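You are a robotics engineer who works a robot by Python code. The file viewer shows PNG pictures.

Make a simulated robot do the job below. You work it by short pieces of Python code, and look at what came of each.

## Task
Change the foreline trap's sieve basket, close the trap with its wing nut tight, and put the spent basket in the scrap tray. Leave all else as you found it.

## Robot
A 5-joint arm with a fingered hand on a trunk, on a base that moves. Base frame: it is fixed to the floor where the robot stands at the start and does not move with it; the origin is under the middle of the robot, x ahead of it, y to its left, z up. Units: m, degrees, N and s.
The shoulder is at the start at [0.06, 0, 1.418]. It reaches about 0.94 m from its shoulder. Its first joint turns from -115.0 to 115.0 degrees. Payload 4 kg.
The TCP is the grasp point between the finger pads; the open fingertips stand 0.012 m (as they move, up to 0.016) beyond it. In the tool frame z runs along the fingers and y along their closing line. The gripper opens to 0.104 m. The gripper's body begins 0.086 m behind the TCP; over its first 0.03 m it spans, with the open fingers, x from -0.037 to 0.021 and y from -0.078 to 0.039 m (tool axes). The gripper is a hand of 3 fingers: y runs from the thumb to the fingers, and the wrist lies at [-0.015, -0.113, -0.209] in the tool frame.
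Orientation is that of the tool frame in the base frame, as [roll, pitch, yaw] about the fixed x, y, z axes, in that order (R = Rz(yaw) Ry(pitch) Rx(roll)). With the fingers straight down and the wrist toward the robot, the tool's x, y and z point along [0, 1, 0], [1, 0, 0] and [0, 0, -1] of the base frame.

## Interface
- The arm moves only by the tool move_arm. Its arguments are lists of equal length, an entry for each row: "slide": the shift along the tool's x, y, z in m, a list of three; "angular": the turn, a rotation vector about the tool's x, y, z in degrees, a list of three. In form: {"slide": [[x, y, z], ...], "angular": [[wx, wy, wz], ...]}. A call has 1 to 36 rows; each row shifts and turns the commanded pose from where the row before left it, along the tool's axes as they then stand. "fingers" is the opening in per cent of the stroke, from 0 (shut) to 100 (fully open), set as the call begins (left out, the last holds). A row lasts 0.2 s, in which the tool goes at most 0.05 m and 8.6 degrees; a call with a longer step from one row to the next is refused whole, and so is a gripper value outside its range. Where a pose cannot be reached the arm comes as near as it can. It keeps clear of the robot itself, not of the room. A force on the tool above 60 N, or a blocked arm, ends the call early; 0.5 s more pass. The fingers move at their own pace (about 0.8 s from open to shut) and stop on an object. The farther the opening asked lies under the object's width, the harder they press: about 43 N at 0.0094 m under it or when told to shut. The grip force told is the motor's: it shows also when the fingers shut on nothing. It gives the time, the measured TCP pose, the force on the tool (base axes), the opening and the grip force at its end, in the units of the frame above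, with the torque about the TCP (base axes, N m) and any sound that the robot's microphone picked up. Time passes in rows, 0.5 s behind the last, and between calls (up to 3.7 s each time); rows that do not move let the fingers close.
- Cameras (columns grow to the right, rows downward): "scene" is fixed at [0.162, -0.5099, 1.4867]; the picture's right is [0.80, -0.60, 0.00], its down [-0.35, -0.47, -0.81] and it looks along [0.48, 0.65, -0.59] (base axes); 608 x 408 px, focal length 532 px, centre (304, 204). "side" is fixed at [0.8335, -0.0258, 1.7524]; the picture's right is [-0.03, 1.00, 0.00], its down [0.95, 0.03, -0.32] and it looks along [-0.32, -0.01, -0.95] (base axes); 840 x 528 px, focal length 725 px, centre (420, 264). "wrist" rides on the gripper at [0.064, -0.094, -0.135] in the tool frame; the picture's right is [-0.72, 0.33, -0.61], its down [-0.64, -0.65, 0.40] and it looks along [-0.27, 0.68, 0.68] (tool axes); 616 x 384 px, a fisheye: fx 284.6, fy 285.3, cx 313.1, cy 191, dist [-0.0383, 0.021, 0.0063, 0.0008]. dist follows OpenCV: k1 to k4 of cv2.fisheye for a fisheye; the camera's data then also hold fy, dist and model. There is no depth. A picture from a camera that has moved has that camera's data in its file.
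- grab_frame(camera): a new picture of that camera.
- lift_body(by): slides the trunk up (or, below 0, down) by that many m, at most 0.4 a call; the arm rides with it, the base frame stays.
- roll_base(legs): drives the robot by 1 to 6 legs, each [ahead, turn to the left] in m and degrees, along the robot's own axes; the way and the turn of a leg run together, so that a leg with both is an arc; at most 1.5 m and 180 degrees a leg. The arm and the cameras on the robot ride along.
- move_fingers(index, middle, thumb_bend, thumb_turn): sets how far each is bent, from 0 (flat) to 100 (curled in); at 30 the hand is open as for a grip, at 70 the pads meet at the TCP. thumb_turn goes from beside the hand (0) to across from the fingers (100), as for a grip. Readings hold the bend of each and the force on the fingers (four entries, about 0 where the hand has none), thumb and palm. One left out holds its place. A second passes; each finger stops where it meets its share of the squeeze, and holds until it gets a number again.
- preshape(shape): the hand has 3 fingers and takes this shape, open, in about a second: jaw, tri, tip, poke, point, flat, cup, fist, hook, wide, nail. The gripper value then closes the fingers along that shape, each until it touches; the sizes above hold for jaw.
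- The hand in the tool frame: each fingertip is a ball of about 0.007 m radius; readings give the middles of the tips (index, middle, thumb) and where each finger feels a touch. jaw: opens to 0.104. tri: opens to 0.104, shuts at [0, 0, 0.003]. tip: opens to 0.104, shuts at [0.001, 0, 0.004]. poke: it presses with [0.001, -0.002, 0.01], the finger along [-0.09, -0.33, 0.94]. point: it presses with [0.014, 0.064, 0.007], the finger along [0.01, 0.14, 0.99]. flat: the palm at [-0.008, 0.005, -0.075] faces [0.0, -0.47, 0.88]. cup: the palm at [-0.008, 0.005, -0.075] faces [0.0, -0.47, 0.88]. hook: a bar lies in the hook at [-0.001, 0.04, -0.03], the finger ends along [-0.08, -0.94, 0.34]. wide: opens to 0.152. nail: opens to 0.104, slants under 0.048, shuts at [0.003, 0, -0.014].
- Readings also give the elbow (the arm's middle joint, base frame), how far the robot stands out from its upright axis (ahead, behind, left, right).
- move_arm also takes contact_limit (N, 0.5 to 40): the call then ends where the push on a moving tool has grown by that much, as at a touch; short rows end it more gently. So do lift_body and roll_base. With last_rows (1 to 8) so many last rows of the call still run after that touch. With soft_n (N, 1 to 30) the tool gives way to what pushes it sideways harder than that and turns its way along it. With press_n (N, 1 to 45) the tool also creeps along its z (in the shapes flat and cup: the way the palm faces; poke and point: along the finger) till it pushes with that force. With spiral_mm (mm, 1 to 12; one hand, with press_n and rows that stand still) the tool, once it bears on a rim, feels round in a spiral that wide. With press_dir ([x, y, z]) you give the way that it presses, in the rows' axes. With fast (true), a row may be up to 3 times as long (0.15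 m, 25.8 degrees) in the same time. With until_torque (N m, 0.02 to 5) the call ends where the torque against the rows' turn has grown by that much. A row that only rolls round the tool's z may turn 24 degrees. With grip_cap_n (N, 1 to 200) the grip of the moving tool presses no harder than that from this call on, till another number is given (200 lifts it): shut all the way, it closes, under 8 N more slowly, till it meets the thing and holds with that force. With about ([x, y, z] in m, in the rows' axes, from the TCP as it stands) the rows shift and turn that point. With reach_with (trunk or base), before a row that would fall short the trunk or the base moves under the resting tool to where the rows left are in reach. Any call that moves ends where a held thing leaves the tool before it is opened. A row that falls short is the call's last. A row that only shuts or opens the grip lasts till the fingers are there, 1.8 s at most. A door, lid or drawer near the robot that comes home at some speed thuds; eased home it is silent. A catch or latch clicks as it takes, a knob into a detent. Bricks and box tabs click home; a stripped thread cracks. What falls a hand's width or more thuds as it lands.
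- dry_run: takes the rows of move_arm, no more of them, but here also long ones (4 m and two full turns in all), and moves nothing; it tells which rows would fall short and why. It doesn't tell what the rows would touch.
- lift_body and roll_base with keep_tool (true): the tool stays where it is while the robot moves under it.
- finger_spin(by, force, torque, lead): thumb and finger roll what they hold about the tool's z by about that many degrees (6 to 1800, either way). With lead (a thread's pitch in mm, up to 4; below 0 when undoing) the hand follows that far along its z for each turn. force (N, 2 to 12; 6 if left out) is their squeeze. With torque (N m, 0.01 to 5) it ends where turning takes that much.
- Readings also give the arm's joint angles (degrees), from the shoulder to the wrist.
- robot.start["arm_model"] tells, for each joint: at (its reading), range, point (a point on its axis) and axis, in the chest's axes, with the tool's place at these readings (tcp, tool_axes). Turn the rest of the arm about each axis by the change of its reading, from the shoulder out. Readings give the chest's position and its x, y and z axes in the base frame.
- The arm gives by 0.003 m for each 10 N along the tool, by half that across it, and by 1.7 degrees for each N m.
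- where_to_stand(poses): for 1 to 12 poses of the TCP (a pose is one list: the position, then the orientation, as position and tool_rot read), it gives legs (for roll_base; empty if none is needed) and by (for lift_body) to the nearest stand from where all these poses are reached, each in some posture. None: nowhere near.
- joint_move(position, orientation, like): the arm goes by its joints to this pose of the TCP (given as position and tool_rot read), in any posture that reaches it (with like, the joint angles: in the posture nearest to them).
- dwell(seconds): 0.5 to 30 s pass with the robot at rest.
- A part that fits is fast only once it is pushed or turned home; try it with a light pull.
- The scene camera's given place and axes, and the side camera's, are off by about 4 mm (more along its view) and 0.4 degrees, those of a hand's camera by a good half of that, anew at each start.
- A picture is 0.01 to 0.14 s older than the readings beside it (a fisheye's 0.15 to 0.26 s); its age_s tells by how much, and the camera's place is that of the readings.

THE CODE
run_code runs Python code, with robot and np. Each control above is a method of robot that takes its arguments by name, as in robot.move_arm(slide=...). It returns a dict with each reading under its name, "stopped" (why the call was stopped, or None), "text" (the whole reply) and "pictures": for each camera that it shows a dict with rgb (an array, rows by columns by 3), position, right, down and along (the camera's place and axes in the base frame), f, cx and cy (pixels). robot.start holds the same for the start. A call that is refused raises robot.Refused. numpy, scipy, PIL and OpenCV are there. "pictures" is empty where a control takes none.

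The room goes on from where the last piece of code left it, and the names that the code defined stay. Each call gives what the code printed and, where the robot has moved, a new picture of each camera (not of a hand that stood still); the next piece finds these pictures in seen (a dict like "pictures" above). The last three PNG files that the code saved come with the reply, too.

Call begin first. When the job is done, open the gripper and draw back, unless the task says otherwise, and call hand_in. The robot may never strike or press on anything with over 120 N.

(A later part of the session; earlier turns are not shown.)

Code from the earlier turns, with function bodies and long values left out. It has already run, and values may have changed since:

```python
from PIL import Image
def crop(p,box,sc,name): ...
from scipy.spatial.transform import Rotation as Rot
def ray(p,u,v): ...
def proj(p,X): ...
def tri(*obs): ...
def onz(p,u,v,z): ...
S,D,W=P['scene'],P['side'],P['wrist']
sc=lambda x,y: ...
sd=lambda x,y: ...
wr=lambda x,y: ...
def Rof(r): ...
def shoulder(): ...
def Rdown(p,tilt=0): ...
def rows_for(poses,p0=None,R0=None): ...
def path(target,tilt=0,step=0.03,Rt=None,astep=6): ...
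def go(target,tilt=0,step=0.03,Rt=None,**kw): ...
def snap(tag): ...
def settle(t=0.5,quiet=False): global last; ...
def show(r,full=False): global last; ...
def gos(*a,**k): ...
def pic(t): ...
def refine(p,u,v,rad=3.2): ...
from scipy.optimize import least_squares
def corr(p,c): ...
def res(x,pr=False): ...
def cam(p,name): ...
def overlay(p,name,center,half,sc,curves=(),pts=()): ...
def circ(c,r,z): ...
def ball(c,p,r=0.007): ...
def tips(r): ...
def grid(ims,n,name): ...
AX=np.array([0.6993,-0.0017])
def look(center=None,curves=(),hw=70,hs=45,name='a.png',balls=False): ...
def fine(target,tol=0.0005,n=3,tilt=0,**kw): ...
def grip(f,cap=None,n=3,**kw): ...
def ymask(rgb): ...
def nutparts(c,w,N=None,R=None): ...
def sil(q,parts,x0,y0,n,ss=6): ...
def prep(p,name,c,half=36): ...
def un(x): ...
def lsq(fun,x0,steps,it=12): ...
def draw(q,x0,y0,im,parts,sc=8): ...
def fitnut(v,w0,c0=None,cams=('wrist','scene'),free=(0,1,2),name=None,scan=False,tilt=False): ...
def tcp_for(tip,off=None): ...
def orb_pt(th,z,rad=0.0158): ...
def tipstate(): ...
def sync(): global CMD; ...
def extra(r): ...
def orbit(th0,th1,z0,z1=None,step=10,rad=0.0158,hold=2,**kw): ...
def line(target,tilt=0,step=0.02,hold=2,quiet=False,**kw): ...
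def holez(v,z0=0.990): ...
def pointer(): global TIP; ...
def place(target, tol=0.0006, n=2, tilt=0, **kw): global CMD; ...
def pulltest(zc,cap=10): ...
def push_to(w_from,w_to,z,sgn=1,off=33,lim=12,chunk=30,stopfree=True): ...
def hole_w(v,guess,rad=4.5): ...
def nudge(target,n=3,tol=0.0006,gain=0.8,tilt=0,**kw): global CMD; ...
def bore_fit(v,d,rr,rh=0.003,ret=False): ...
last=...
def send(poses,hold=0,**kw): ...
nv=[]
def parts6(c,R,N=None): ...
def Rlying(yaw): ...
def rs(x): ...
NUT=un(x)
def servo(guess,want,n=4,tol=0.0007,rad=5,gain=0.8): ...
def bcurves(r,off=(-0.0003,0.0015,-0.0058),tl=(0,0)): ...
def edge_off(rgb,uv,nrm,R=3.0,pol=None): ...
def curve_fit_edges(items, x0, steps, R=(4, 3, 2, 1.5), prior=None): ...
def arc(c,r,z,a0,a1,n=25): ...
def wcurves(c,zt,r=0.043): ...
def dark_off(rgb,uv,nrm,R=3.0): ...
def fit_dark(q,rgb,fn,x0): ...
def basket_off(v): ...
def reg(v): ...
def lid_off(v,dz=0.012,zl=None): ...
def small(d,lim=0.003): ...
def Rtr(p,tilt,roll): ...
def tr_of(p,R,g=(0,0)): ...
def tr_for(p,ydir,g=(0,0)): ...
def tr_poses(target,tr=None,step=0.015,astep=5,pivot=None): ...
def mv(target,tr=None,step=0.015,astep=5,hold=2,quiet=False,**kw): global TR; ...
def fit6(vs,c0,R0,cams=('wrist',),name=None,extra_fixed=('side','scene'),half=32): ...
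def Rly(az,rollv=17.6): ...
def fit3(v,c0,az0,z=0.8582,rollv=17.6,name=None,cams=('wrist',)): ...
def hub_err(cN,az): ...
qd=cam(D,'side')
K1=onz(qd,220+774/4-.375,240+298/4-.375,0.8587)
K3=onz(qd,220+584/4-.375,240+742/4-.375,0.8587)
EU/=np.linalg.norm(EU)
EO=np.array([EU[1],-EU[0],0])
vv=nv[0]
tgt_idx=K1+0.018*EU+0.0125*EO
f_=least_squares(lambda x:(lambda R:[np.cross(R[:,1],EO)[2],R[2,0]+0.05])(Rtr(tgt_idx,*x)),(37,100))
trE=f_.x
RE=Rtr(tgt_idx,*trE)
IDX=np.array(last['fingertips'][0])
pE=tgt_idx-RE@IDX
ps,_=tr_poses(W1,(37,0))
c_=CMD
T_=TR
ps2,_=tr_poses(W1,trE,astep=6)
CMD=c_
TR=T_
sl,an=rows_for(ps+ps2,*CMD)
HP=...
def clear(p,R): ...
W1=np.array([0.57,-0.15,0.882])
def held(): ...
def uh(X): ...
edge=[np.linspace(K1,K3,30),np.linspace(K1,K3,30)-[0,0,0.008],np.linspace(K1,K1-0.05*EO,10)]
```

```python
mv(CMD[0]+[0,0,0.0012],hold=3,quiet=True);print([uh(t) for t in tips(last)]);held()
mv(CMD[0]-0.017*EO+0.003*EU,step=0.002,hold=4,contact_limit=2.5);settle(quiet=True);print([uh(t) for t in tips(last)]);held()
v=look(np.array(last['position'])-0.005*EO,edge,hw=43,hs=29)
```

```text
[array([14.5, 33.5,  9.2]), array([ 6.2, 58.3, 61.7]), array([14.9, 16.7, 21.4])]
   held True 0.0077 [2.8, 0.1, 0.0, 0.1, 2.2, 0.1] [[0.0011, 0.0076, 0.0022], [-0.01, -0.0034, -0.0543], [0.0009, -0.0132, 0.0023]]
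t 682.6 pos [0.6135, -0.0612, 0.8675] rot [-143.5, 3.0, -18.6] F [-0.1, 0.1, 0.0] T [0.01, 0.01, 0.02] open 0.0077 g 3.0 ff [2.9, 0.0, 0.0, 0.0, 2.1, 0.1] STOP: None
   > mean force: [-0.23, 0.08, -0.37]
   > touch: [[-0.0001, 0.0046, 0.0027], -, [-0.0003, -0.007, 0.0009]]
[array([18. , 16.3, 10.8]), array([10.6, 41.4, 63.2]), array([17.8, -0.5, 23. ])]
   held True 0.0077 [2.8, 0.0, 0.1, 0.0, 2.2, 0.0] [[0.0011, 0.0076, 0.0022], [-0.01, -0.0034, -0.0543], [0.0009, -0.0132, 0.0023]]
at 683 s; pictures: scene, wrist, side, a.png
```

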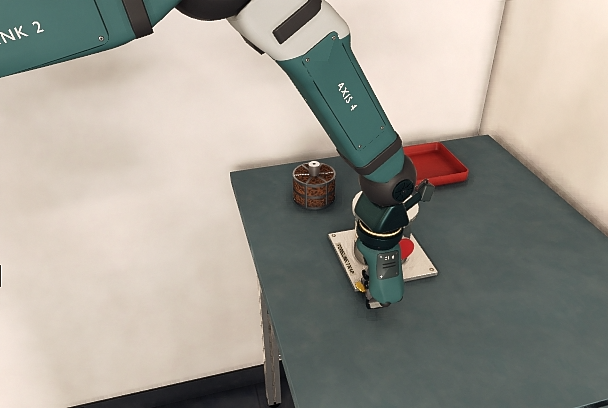

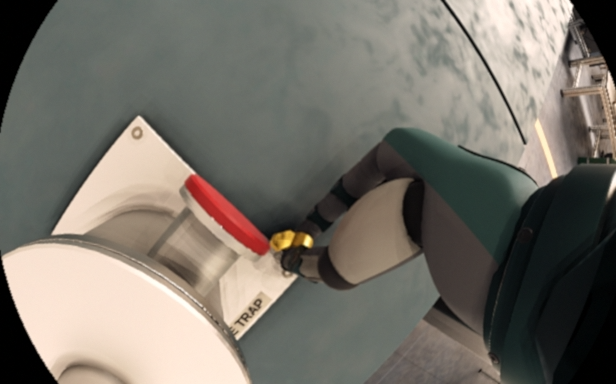

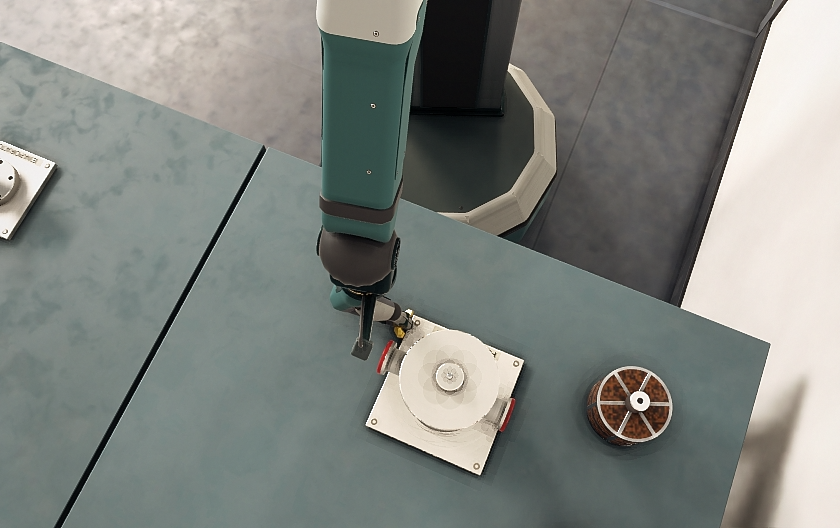

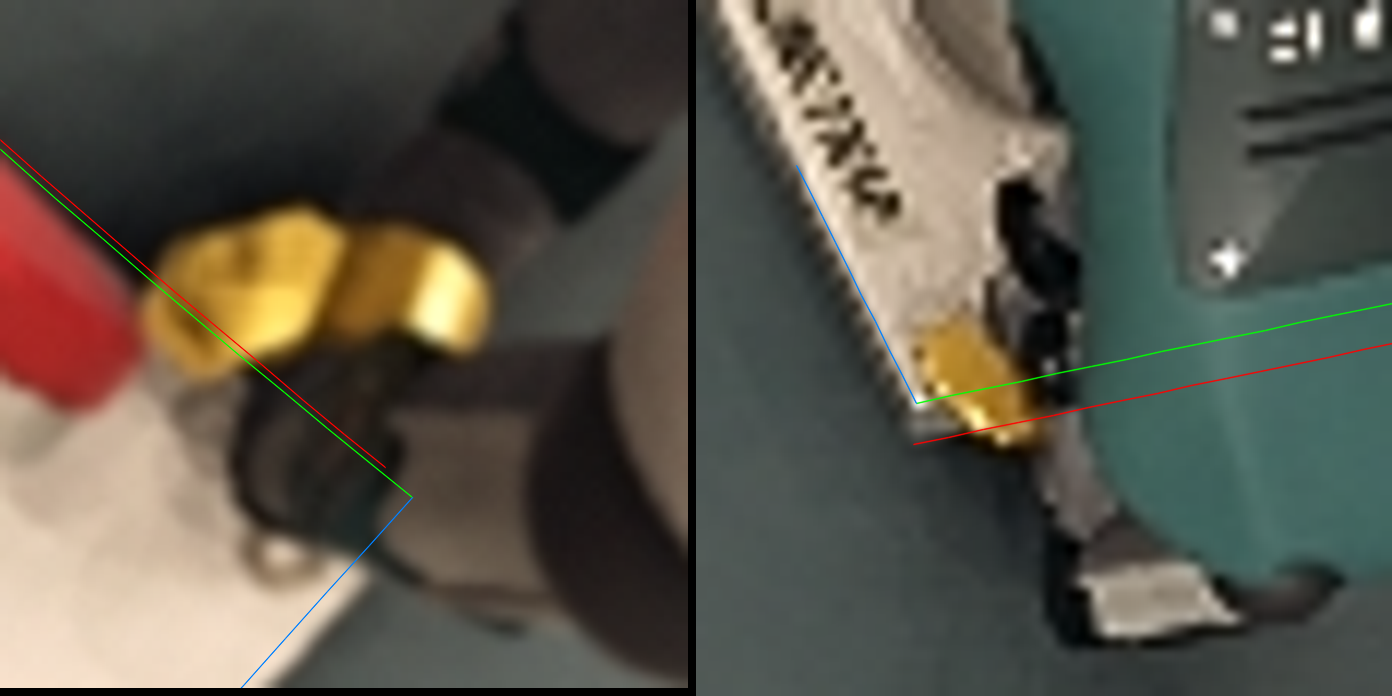

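```python
mv(CMD[0]-0.0058*EO+[0,0,-0.0008],step=0.001,hold=4,contact_limit=2.0);settle(quiet=True);print([uh(t) for t in tips(last)]);held();print(last['bend'])
v1=snap('a')
r=show(robot.move_fingers(thumb_bend=42));settle(0.8);print([uh(t) for t in tips(last)],last['bend'])
v2=snap('b')
c=np.array(last['position'])-0.005*EO
grid([overlay(v_[n],n,c,h,int(230/h),edge[:1]) for v_ in (v1,v2) for n,h in (('wrist',38),('scene',23),('side',23))],3,'a.png')
```

```text
t 685.3 pos [0.6152, -0.0545, 0.8676] rot [-143.4, 2.9, -18.1] F [0.2, 0.3, -0.7] T [-0.02, 0.0, 0.01] open 0.0077 g 3.1 ff [2.8, 0.0, 0.0, 0.1, 2.2, 0.0] STOP: None
   > mean force: [-0.2, -0.08, -0.5]
   > touch: [[0.0003, 0.0037, 0.002], -, [-0.0006, -0.0067, 0.0007]]
[array([17.1,  9.5, 10.8]), array([ 9.9, 34.7, 63.2]), array([16.8, -7.3, 23.1])]
   held True 0.0077 [2.7, 0.0, 0.0, 0.0, 2.3, 0.0] [[0.0011, 0.0076, 0.0022], [-0.01, -0.0034, -0.0543], [0.0009, -0.0132, 0.0023]]
[69.0, 97.0, 66.0, 100.0]
t 687.1 pos [0.6152, -0.0546, 0.8677] rot [-143.4, 2.9, -18.1] F [-1.0, 1.0, -0.7] T [-0.01, -0.01, -0.02] open 0.0294 g 0.0 ff [0.2, 0.0, 0.0, 0.0, 0.1, 0.0] STOP: None
   > mean force: [-0.12, -0.12, 0.0]
t 687.9 pos [0.6152, -0.0546, 0.8677] rot [-143.4, 2.9, -18.1] F [-0.3, -1.1, 0.6] T [-0.06, -0.05, -0.02] open 0.0372 g 0.2 ff [0.3, 0.0, 0.0, 0.0, 0.1, 0.1] STOP: None
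   > mean force: [-0.21, -0.24, 0.13]
[array([17.5,  8.9,  9.5]), array([ 9.9, 34.8, 63.3]), array([ 12.2, -32.2,  40.8])] [69.0, 97.0, 43.0, 100.0]
at 688 s; pictures: scene, wrist, side, a.png
```

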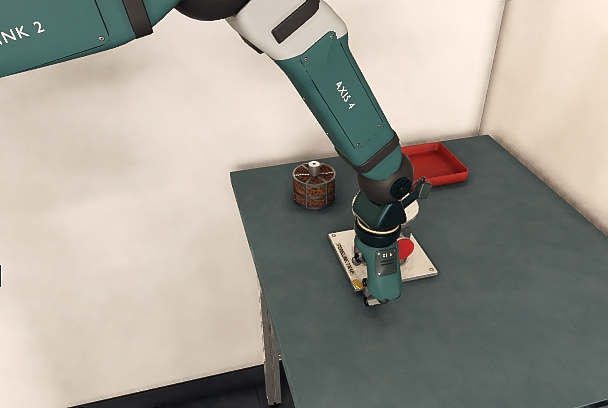

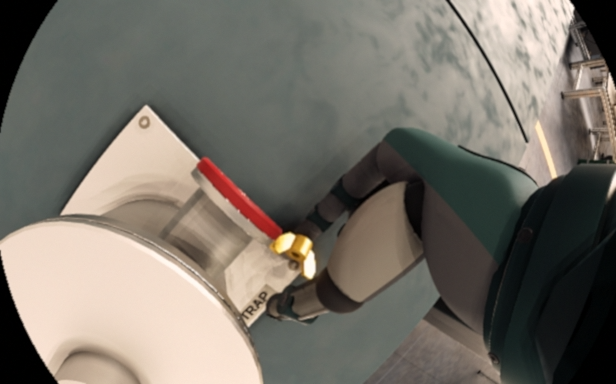

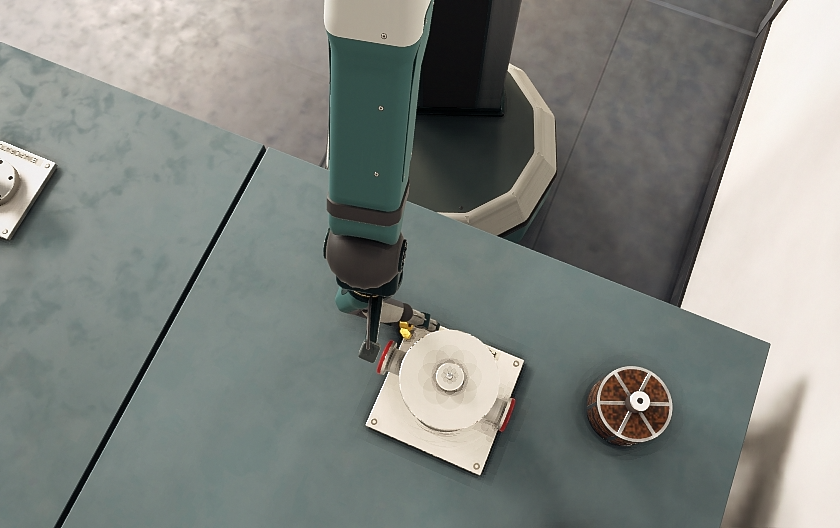

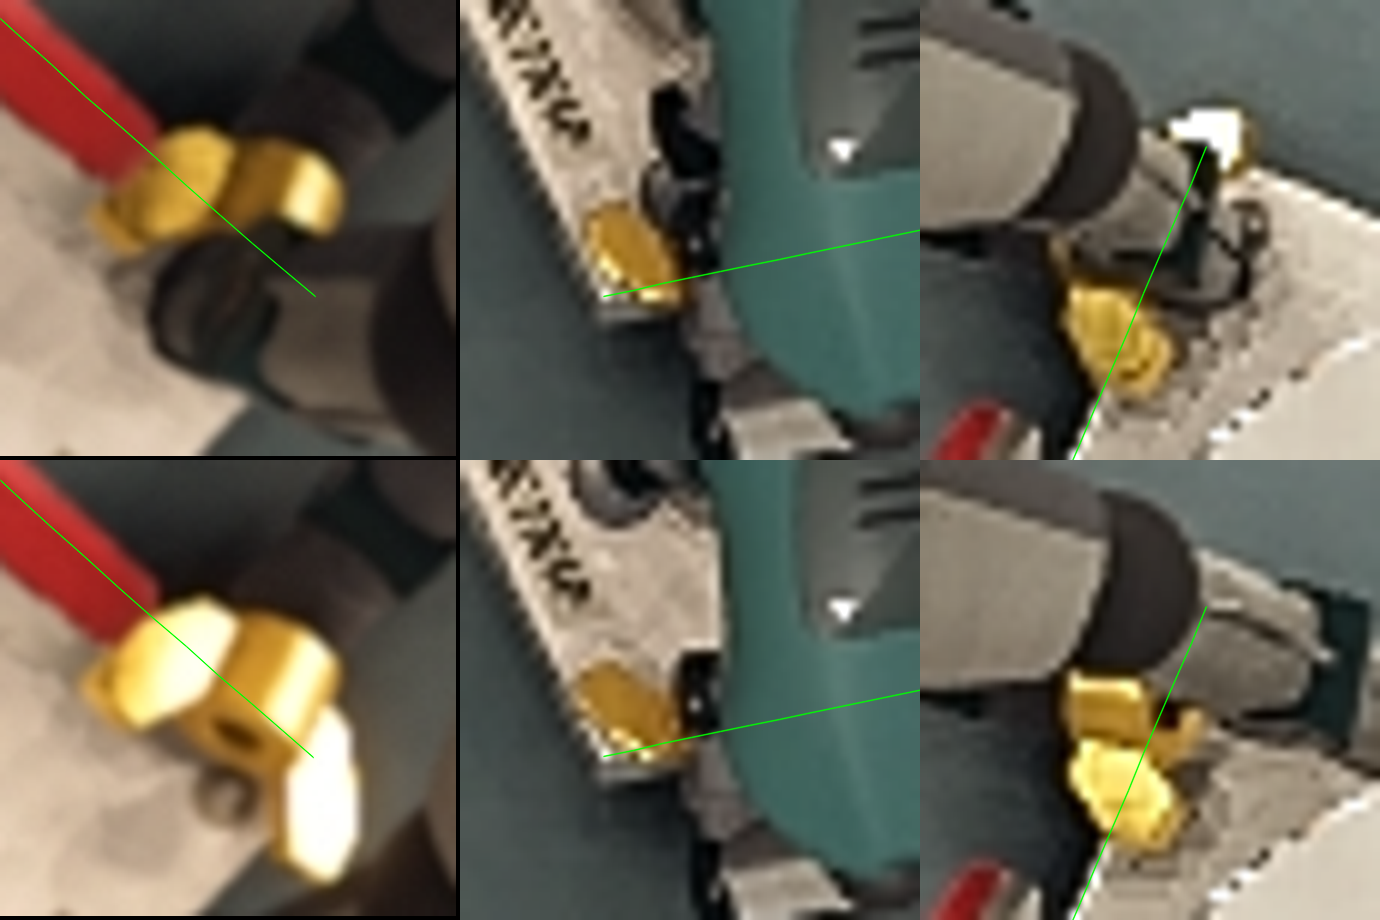

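```python
vs=[]
for d in (0.006,0.006,0.008,0.012):
    mv(CMD[0]+d*EO,step=0.001,hold=2,quiet=True);vs.append(snap('w'));print(uh(tips(last)[0]),last['finger forces'][0])
c=K1+0.017*EU+0.008*EO+[0,0,0.003]
grid([overlay(v_[n],n,c,h,int(180/h),edge[:1]) for n,h in (('wrist',36),('side',20),('scene',20)) for v_ in vs],4,'a.png')
```

```text
[18.2 16.2  8.3] 0.1
[17.8 21.9  7.9] 0.0
[18.8 29.6  7.3] 0.1
[17.5 40.4  8.6] 0.0
at 697 s; pictures: scene, wrist, side, a.png
```

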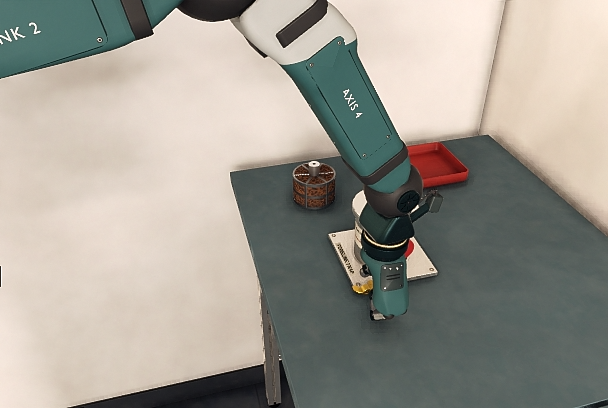

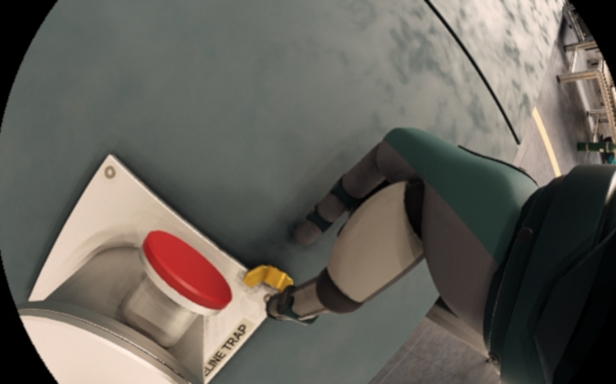

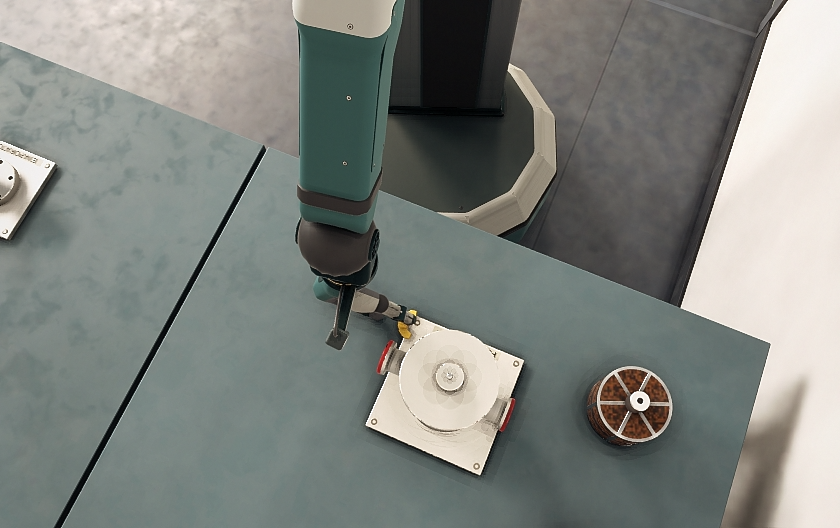

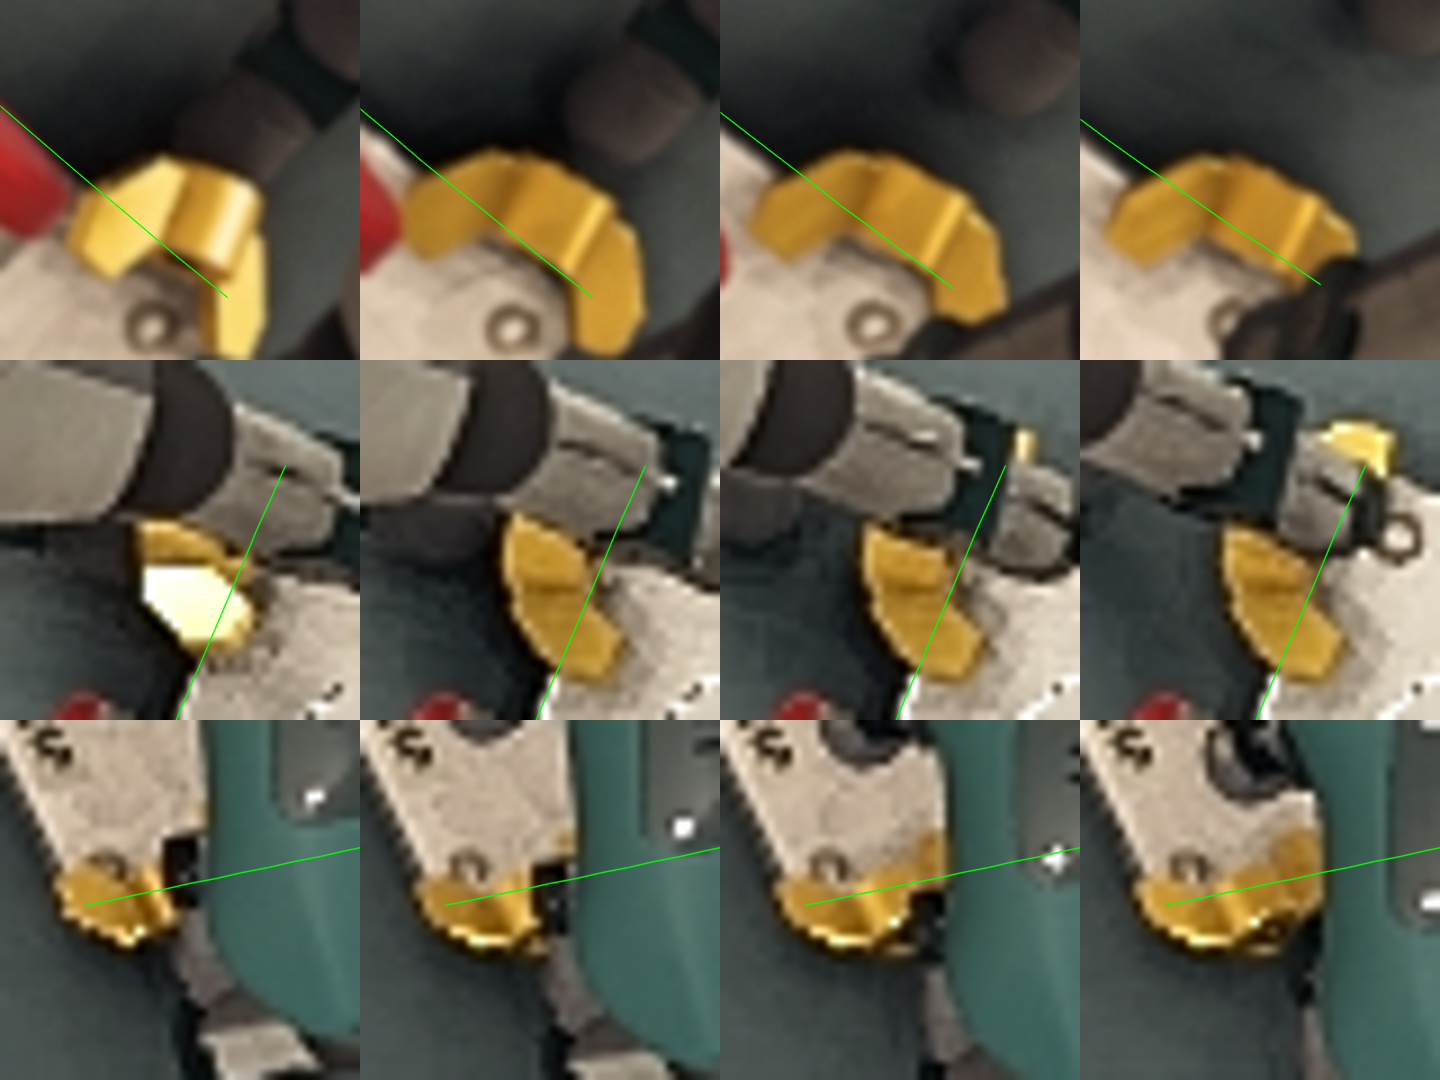

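```python
print(CMD,TR)
v=snap('x')
Image.fromarray(v['wrist']['rgb']).resize((1232,768),Image.BICUBIC).save('w.png')
Image.fromarray(v['scene']['rgb']).resize((1216,816),Image.BICUBIC).save('s.png')
Image.fromarray(v['side']['rgb']).resize((1260,792),Image.BICUBIC).save('d.png')
```

```text
(array([ 0.604 , -0.0854,  0.8673]), array([[ 0.9286, -0.3239,  0.1812],
       [-0.3676, -0.7362,  0.5682],
       [-0.0506, -0.5942, -0.8027]])) [39.934  99.4285]
at 697 s; pictures: w.png, s.png, d.png
```

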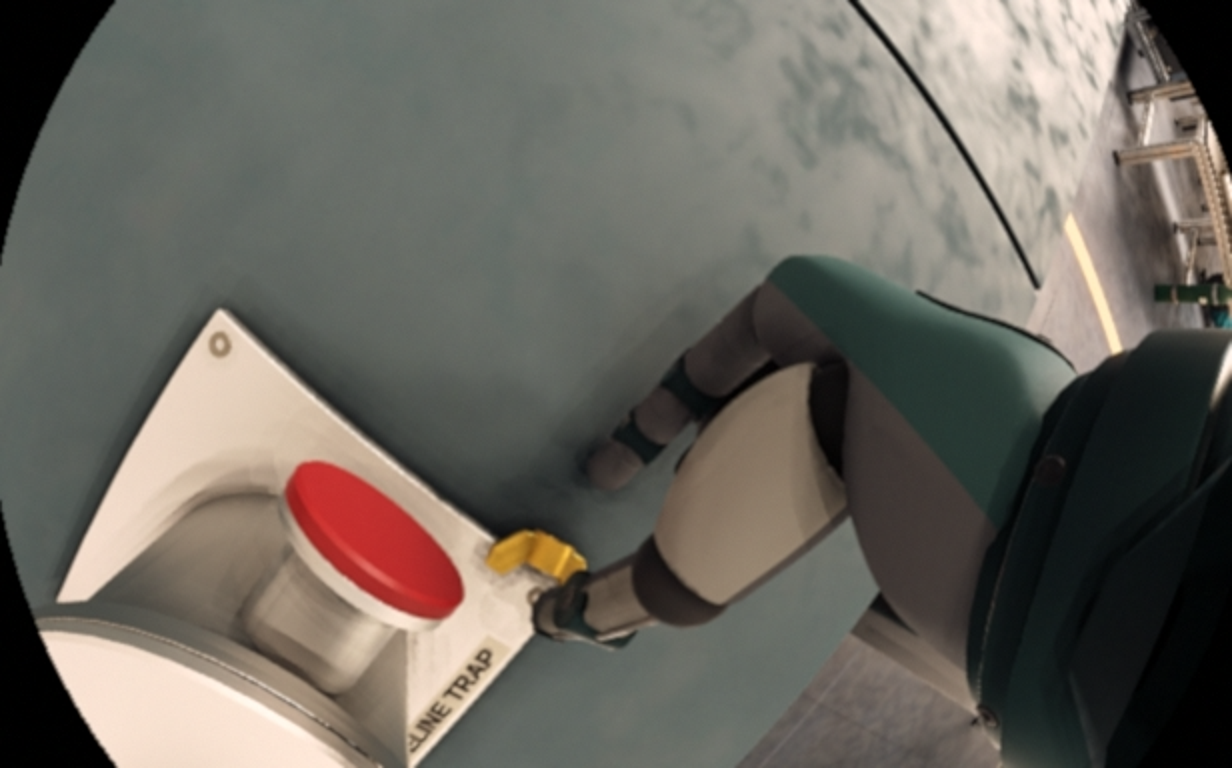

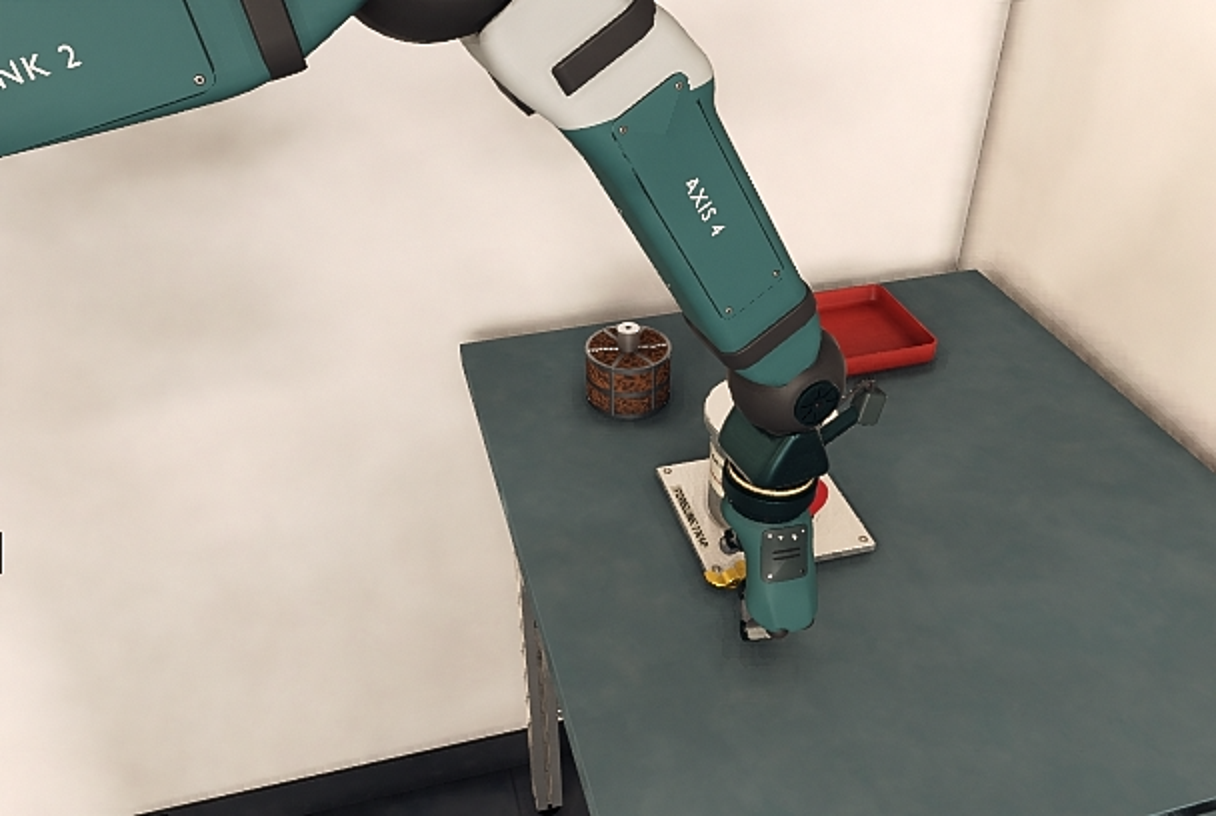

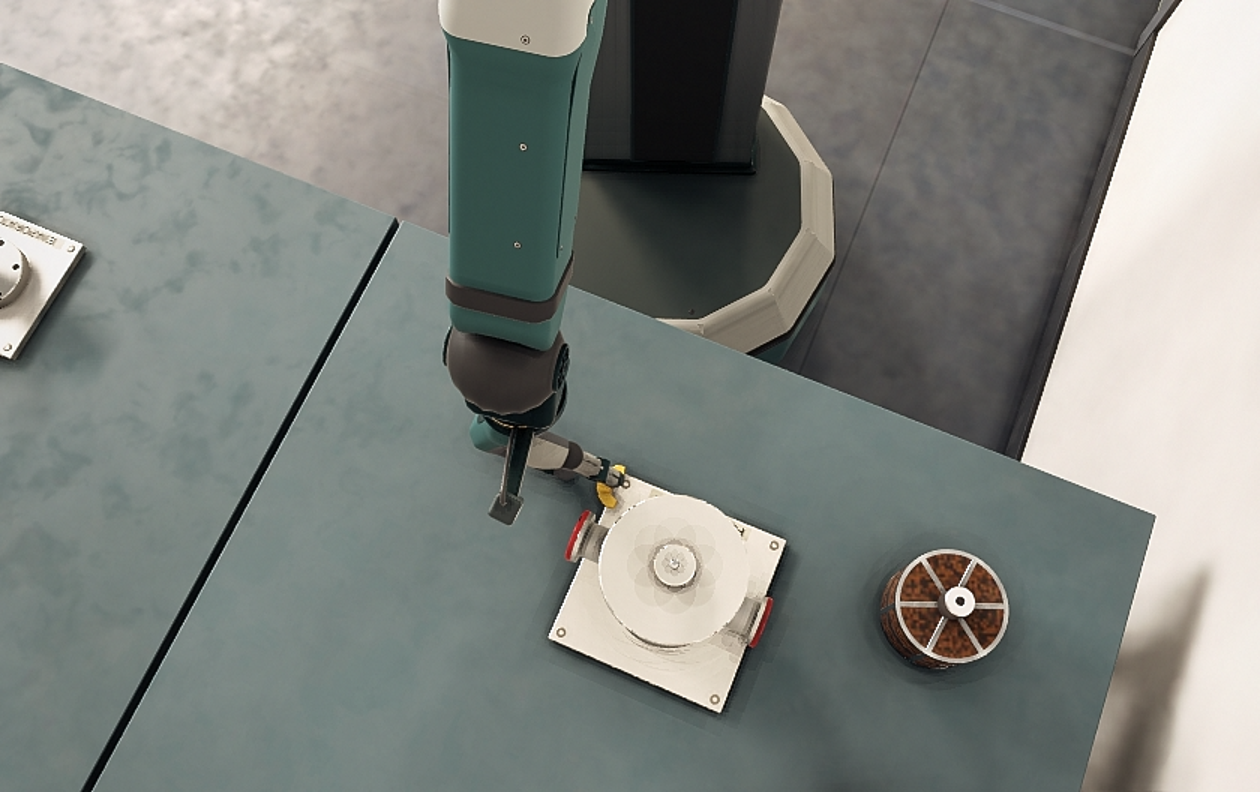

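```python
print(NUT)
p=CMD[0].copy()
mv(p+[-0.005,-0.02,0.02],step=0.008)
mv([0.57,-0.15,0.92])
mv([0.57,-0.15,0.93],tr=(19,0))
show(robot.preshape(shape='poke'));print(last['fingertips'],last['bend'])
mv([0.60,-0.075,0.90],tr=(19,0))
v=look([0.615,-0.056,0.858],hw=50,hs=30)
```

```text
{'r': np.float64(0.007510580449391198), 'h': np.float64(0.011249633340165604), 't': np.float64(0.0020676253519742354), 'wp': array([[0.0067, 0.0005],
       [0.0119, 0.0017],
       [0.019 , 0.0115],
       [0.018 , 0.0182],
       [0.0117, 0.0189],
       [0.0053, 0.0121]])}
t 698.3 pos [0.601, -0.1047, 0.8851] rot [-143.6, 2.9, -23.8] F [-0.3, 0.2, 0.2] T [0.0, 0.0, 0.01] open 0.037 g 0.1 ff [0.0, 0.0, 0.0, 0.0, 0.0, 0.0] STOP: None
   > mean force: [-0.07, -0.32, 0.46]
t 700.1 pos [0.5713, -0.1484, 0.9193] rot [-143.5, 2.8, -29.2] F [0.6, -0.3, -0.2] T [0.0, -0.05, -0.01] open 0.037 g 0.0 ff [0.0, 0.0, 0.0, 0.0, 0.0, 0.0] STOP: None
   > mean force: [-0.01, 0.09, -0.1]
t 705.5 pos [0.5708, -0.1489, 0.9281] rot [-161.3, 0.1, 72.3] F [-0.3, 0.0, 0.3] T [0.0, -0.01, 0.01] open 0.037 g 0.1 ff [0.0, 0.0, 0.0, 0.0, 0.0, 0.0] STOP: None
   > mean force: [0.77, 0.4, -0.21]
t 707.1 pos [0.5707, -0.1488, 0.928] rot [-161.2, 0.1, 72.2] F [-0.8, 0.3, 1.2] T [-0.01, 0.01, 0.02] open 0.0001 g 0.0 ff [0.1, 0.0, 0.1, 0.0, 0.1, 0.0] STOP: None
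[[0.0012, 0.0063, 0.0057], [-0.0091, -0.0025, -0.0418], [0.011, 0.0019, -0.0386]] [67.0, 90.0, 100.0, 93.0]
t 708.9 pos [0.6014, -0.0778, 0.898] rot [-160.9, 0.1, 80.6] F [0.3, 1.0, -0.4] T [0.0, -0.01, 0.01] open 0.0001 g 0.0 ff [0.0, 0.0, 0.0, 0.1, 0.0, 0.1] STOP: None
   > mean force: [0.06, 0.32, -0.22]
at 709 s; pictures: scene, wrist, side, a.png
```

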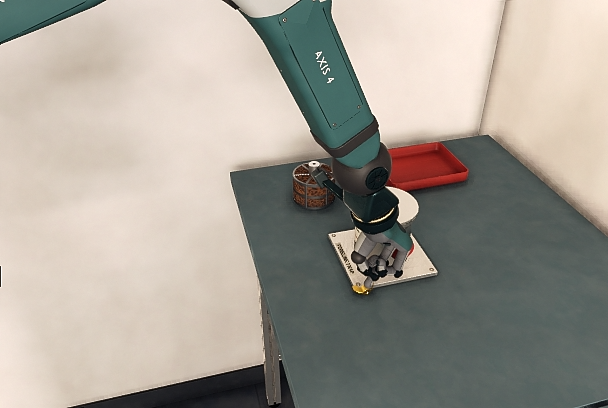

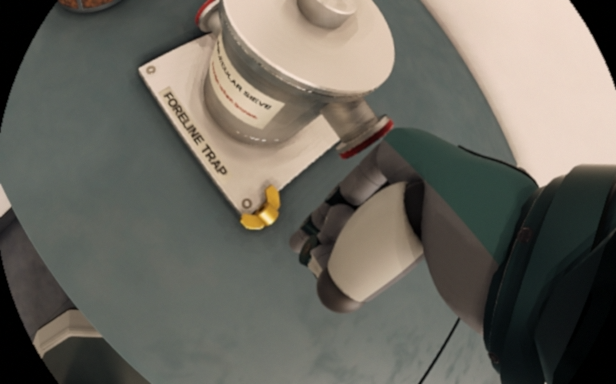

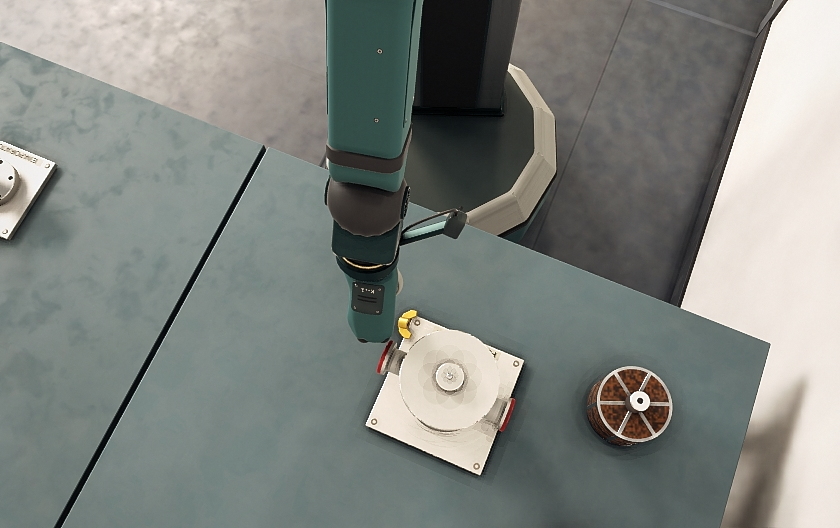

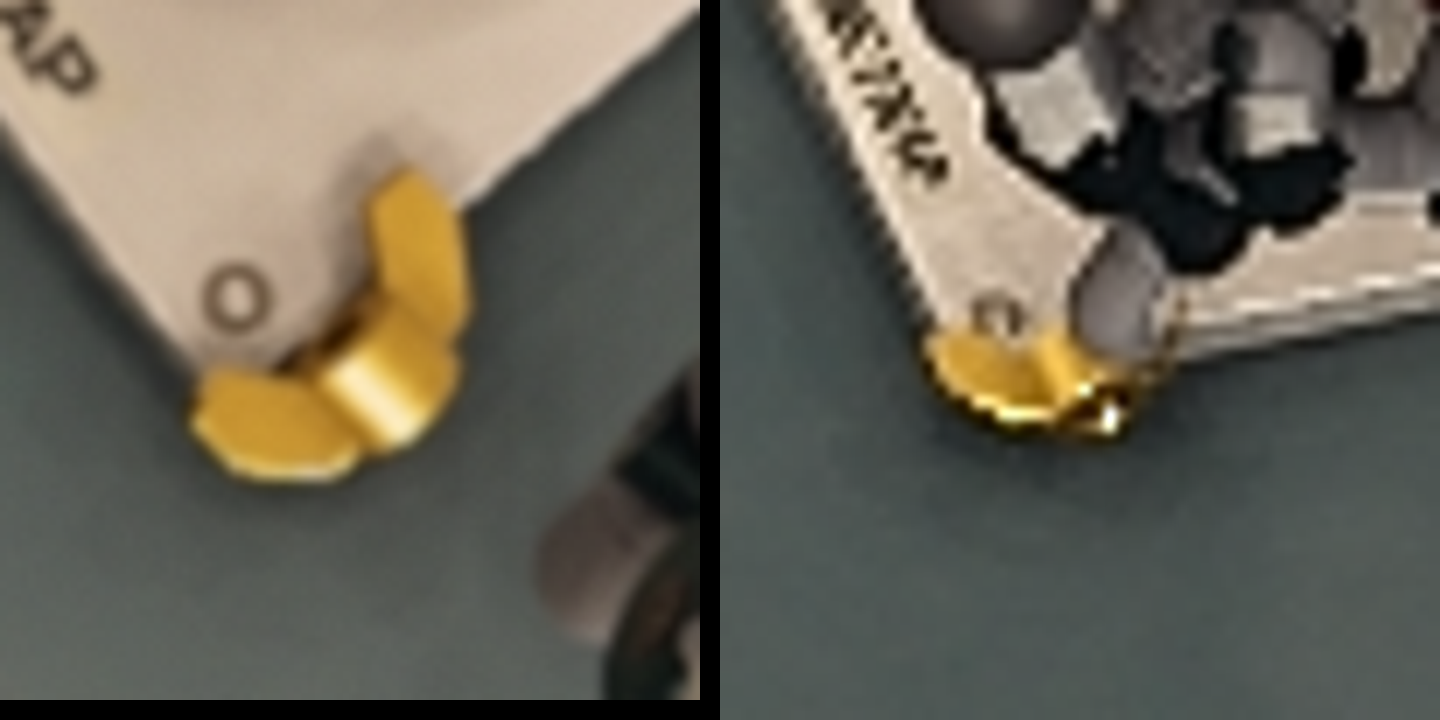

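```python
EU3=np.array([*EU[:2],0.]);EO3=np.array([*EO[:2],0.]);UP=np.array([0,0,1.])
def Rlean(el,yaw=0):
    a=-EO3*np.cos(np.radians(el))+UP*np.sin(np.radians(el));e=EU3.copy();n=np.cross(a,e)
    return Rot.from_rotvec([0,0,np.radians(yaw)]).as_matrix()@np.stack([e,n,a],1)
c0=np.array([*K1[:2],0.8505])+EU3*0.013+EO3*0.011+UP*0.0075
c,R=fit6([v],c0,Rlean(5),name='f.png')
print(uh(c),uh(c+R[:,2]*0.01125),'el',np.degrees(np.arcsin(R[2,2])))
print(reg(v))
print(uh(tips(last)[0]))
```

```text
base [ 0.613  -0.0629  0.8591] span [ 0.9644 -0.2293  0.132 ] axis [0.2169 0.9709 0.1014] az(-axis) -102.6 cost 233
[17.1 13.4  8.6] [15.5  2.3  9.8] el 5.820252535158951
(array([ 0.0005, -0.0013]), array([[-0.0001, -0.0019],
       [ 0.0011, -0.0006]]))
[10.3 29.6 44.3]
at 709 s; pictures: f.png
```

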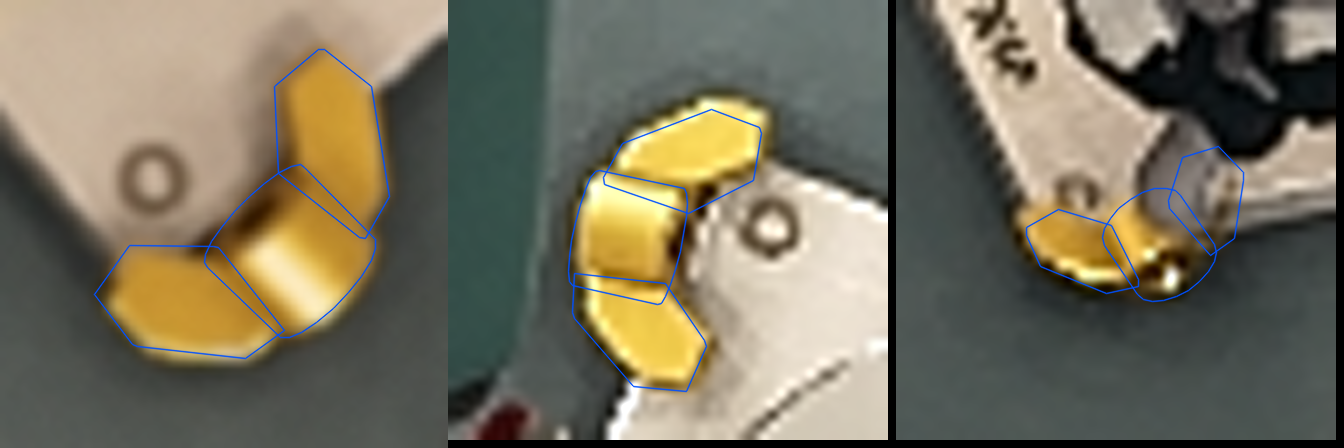

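```python
TIPK=np.array(last['fingertips'][0])
def W(u,o,h): return np.array([*K1[:2],0.8505])+EU3*u/1000+EO3*o/1000+UP*h/1000
def tcpk(b,tr=(19,0),off=None):
    off=TIPK if off is None else off
    p=np.array(b,float)
    for _ in range(4): p=np.array(b)-Rtr(p,*tr)@off
    return p
def ball_to(b,tr=(19,0),**kw):
    kw.setdefault('quiet',True)
    r=mv(tcpk(b,tr),tr=tr,**kw);print('ball',uh(tips(r)[0]),'cmd',uh(b),'F',r.get('mean force',r['wrist_force']),'ff',r['finger forces'][0],r['stopped']);return r
ball_to(W(14,5,40),contact_limit=4)
ball_to(W(14,-8,32),contact_limit=4)
v=look(W(15,2,10),hw=50,hs=30,balls=True)
c,R=fit6([v],c,R,name='f.png',extra_fixed=())
print(uh(c),uh(c+R[:,2]*0.01125),'el',np.degrees(np.arcsin(R[2,2])))
```

```text
!! ["stopped in row 2: the force on the tool changed by as much as was asked; the commanded pose now lies on the row's line, as far along as the tool got"]
ball [12.1 12.4 40.4] cmd [14.  5. 40.] F [-0.2, 0.3, 0.4] ff 0.1 stopped in row 2: the force on the tool changed by as much as was asked; the commanded pose now lies on the row's line, as far along as the tool got
   !! ["stopped in row 1: the force on the tool changed by as much as was asked; the commanded pose now lies on the row's line, as far along as the tool got"]
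ball [11.7 11.3 39.5] cmd [14. -8. 32.] F [-0.5, -2.9, 0.8] ff 0.3 stopped in row 1: the force on the tool changed by as much as was asked; the commanded pose now lies on the row's line, as far along as the tool got
base [ 0.6148 -0.0655  0.853 ] span [ 0.9598 -0.196   0.2009] axis [ 0.2041  0.9787 -0.0204] az(-axis) -101.8 cost 95
[19.7 15.1  2.5] [17.9  4.   2.2] el -1.1683134261176025
at 711 s; pictures: scene, wrist, side, a.png, f.png
```

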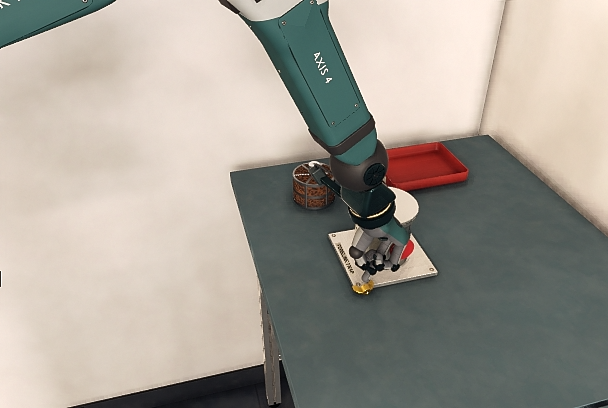

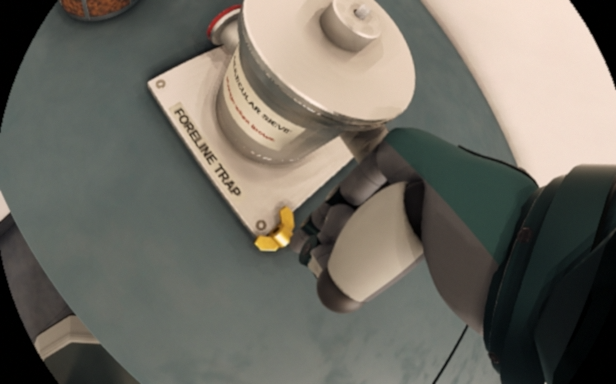

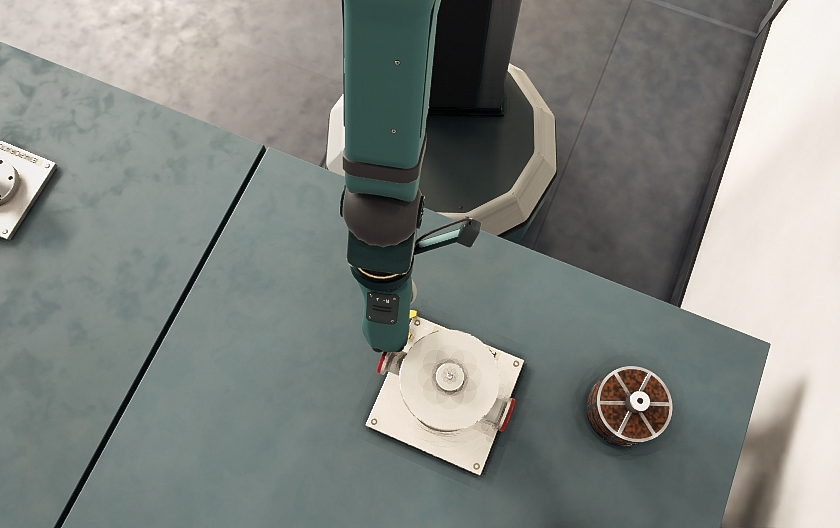

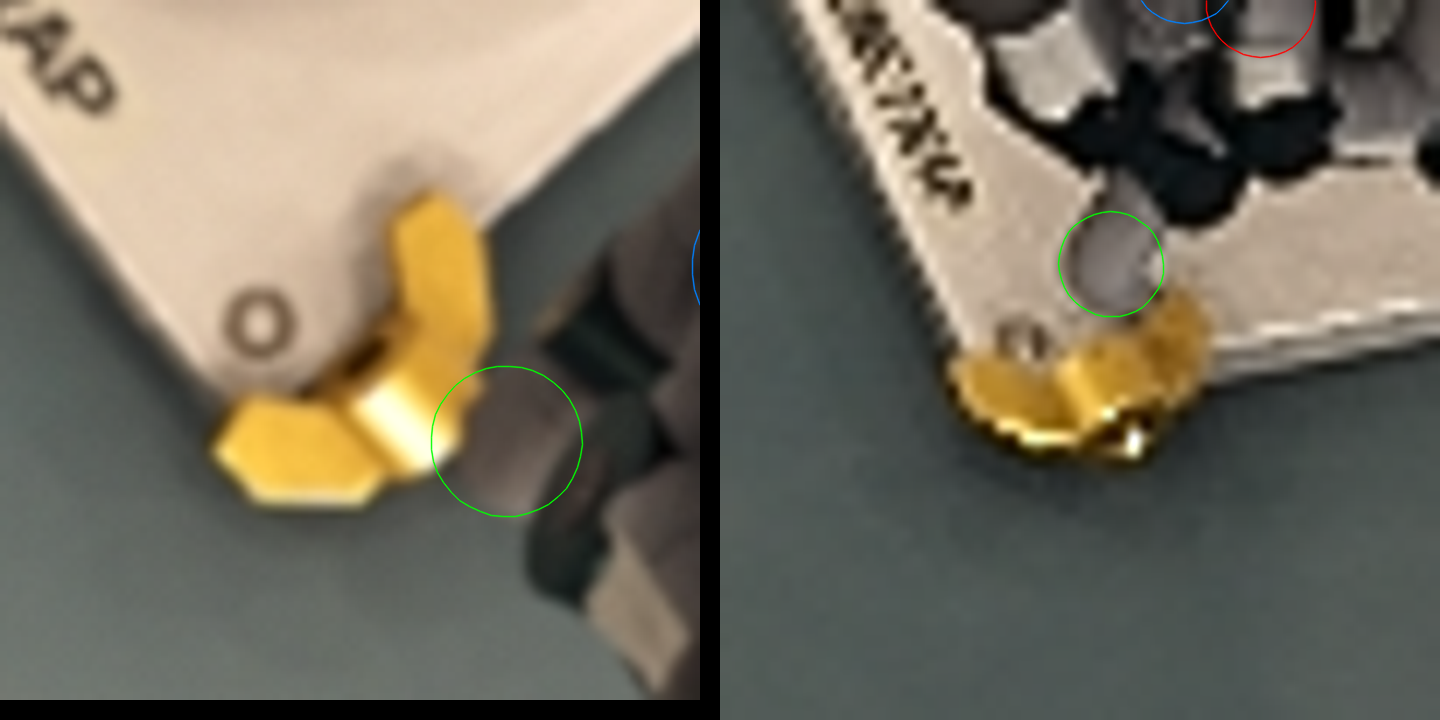

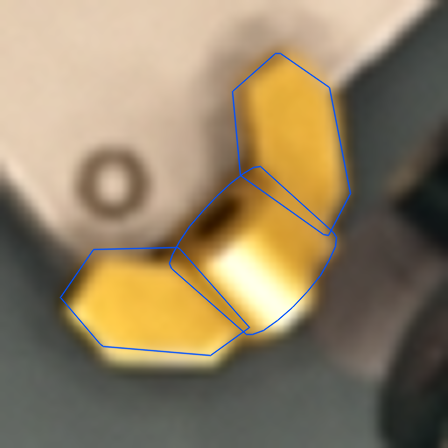

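```python
settle(1.0);print(last['text'])
Rm=Rof(last);P=np.array(last['position'])
g=np.array([[x,y,z] for x in (-0.028,0.023) for y in (-0.055,0.041) for z in (-0.129,-0.09,-0.06,-0.03)])
X=g@Rm.T+P
for a,b in zip(g,X): print(a,b,'d axis %.3f'%np.linalg.norm(b[:2]-AX[:2]))
v=snap('x')
grid([overlay(v['side'],'side',np.array([0.63,-0.05,0.93]),70,5),overlay(v['scene'],'scene',np.array([0.63,-0.05,0.93]),70,5)],2,'a.png')
```

```text
t 712.4 pos [0.6094, -0.061, 0.8934] rot [-161.1, 0.0, 81.9] F [-0.6, -1.9, 0.6] T [0.12, -0.08, -0.12] open 0.0001 g 0.0 ff [0.1, 2.5, 0.0, 0.0, 0.0, 0.1] STOP: None
   > mean force: [-1.44, -2.8, 0.42]
   > touch: [-, [-0.0036, 0.0351, -0.0674], -]
t: 712.4
position: [0.6094, -0.061, 0.8934]
tool_rot: [-161.1, 0.0, 81.9]
wrist_force: [-0.6, -1.9, 0.6]
mean force: [-1.44, -2.8, 0.42]
ft_torque: [0.12, -0.08, -0.12]
opening: 0.0001
grasp_force: 0.0
shape: poke
bend: [71.0, 93.0, 100.0, 100.0]
finger forces: [0.1, 2.5, 0.0, 0.0, 0.0, 0.1]
fingertips: [[0.002, 0.0002, 0.0033], [-0.0076, -0.0038, -0.0485], [0.0069, -0.0029, -0.0417]]
touch: [-, [-0.0036, 0.0351, -0.0674], -]
joint angles: [7.8, 64.5, 0.0, 89.2, 0.0, 8.1, 0.3]
elbow: [0.3818, -0.0446, 1.4284]
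trunk travel left (down, up): [-0.83, 0.16]
robot x, y, heading: [-0.0009, -0.001, 0.2]
stands out: [0.677, 0.286, 0.326, 0.326]
chest position: [0.0004, -0.0017, 1.3161]
chest axes: [[1.0, 0.0001, 0.0001], [-0.0001, 1.0, 0.0001], [-0.0001, -0.0001, 1.0]]
[-0.028 -0.055 -0.129] [ 0.5953 -0.0873  1.0333] d axis 0.135
[-0.028 -0.055 -0.09 ] [ 0.5828 -0.0855  0.9964] d axis 0.144
[-0.028 -0.055 -0.06 ] [ 0.5732 -0.0841  0.968 ] d axis 0.151
[-0.028 -0.055 -0.03 ] [ 0.5636 -0.0828  0.9396] d axis 0.158
[-0.028  0.041 -0.129] [ 0.6852 -0.1001  1.0022] d axis 0.099
[-0.028  0.041 -0.09 ] [ 0.6727 -0.0983  0.9653] d axis 0.100
[-0.028  0.041 -0.06 ] [ 0.6631 -0.0969  0.9369] d axis 0.102
[-0.028  0.041 -0.03 ] [ 0.6535 -0.0956  0.9085] d axis 0.104
[ 0.023 -0.055 -0.129] [ 0.6025 -0.0368  1.0333] d axis 0.103
[ 0.023 -0.055 -0.09 ] [ 0.59   -0.035   0.9964] d axis 0.114
[ 0.023 -0.055 -0.06 ] [ 0.5804 -0.0336  0.968 ] d axis 0.123
[ 0.023 -0.055 -0.03 ] [ 0.5707 -0.0323  0.9396] d axis 0.132
[ 0.023  0.041 -0.129] [ 0.6924 -0.0496  1.0022] d axis 0.048
[ 0.023  0.041 -0.09 ] [ 0.6799 -0.0478  0.9653] d axis 0.050
[ 0.023  0.041 -0.06 ] [ 0.6703 -0.0464  0.9369] d axis 0.053
[ 0.023  0.041 -0.03 ] [ 0.6607 -0.0451  0.9085] d axis 0.058
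at 712 s; pictures: scene, wrist, side, a.png
```

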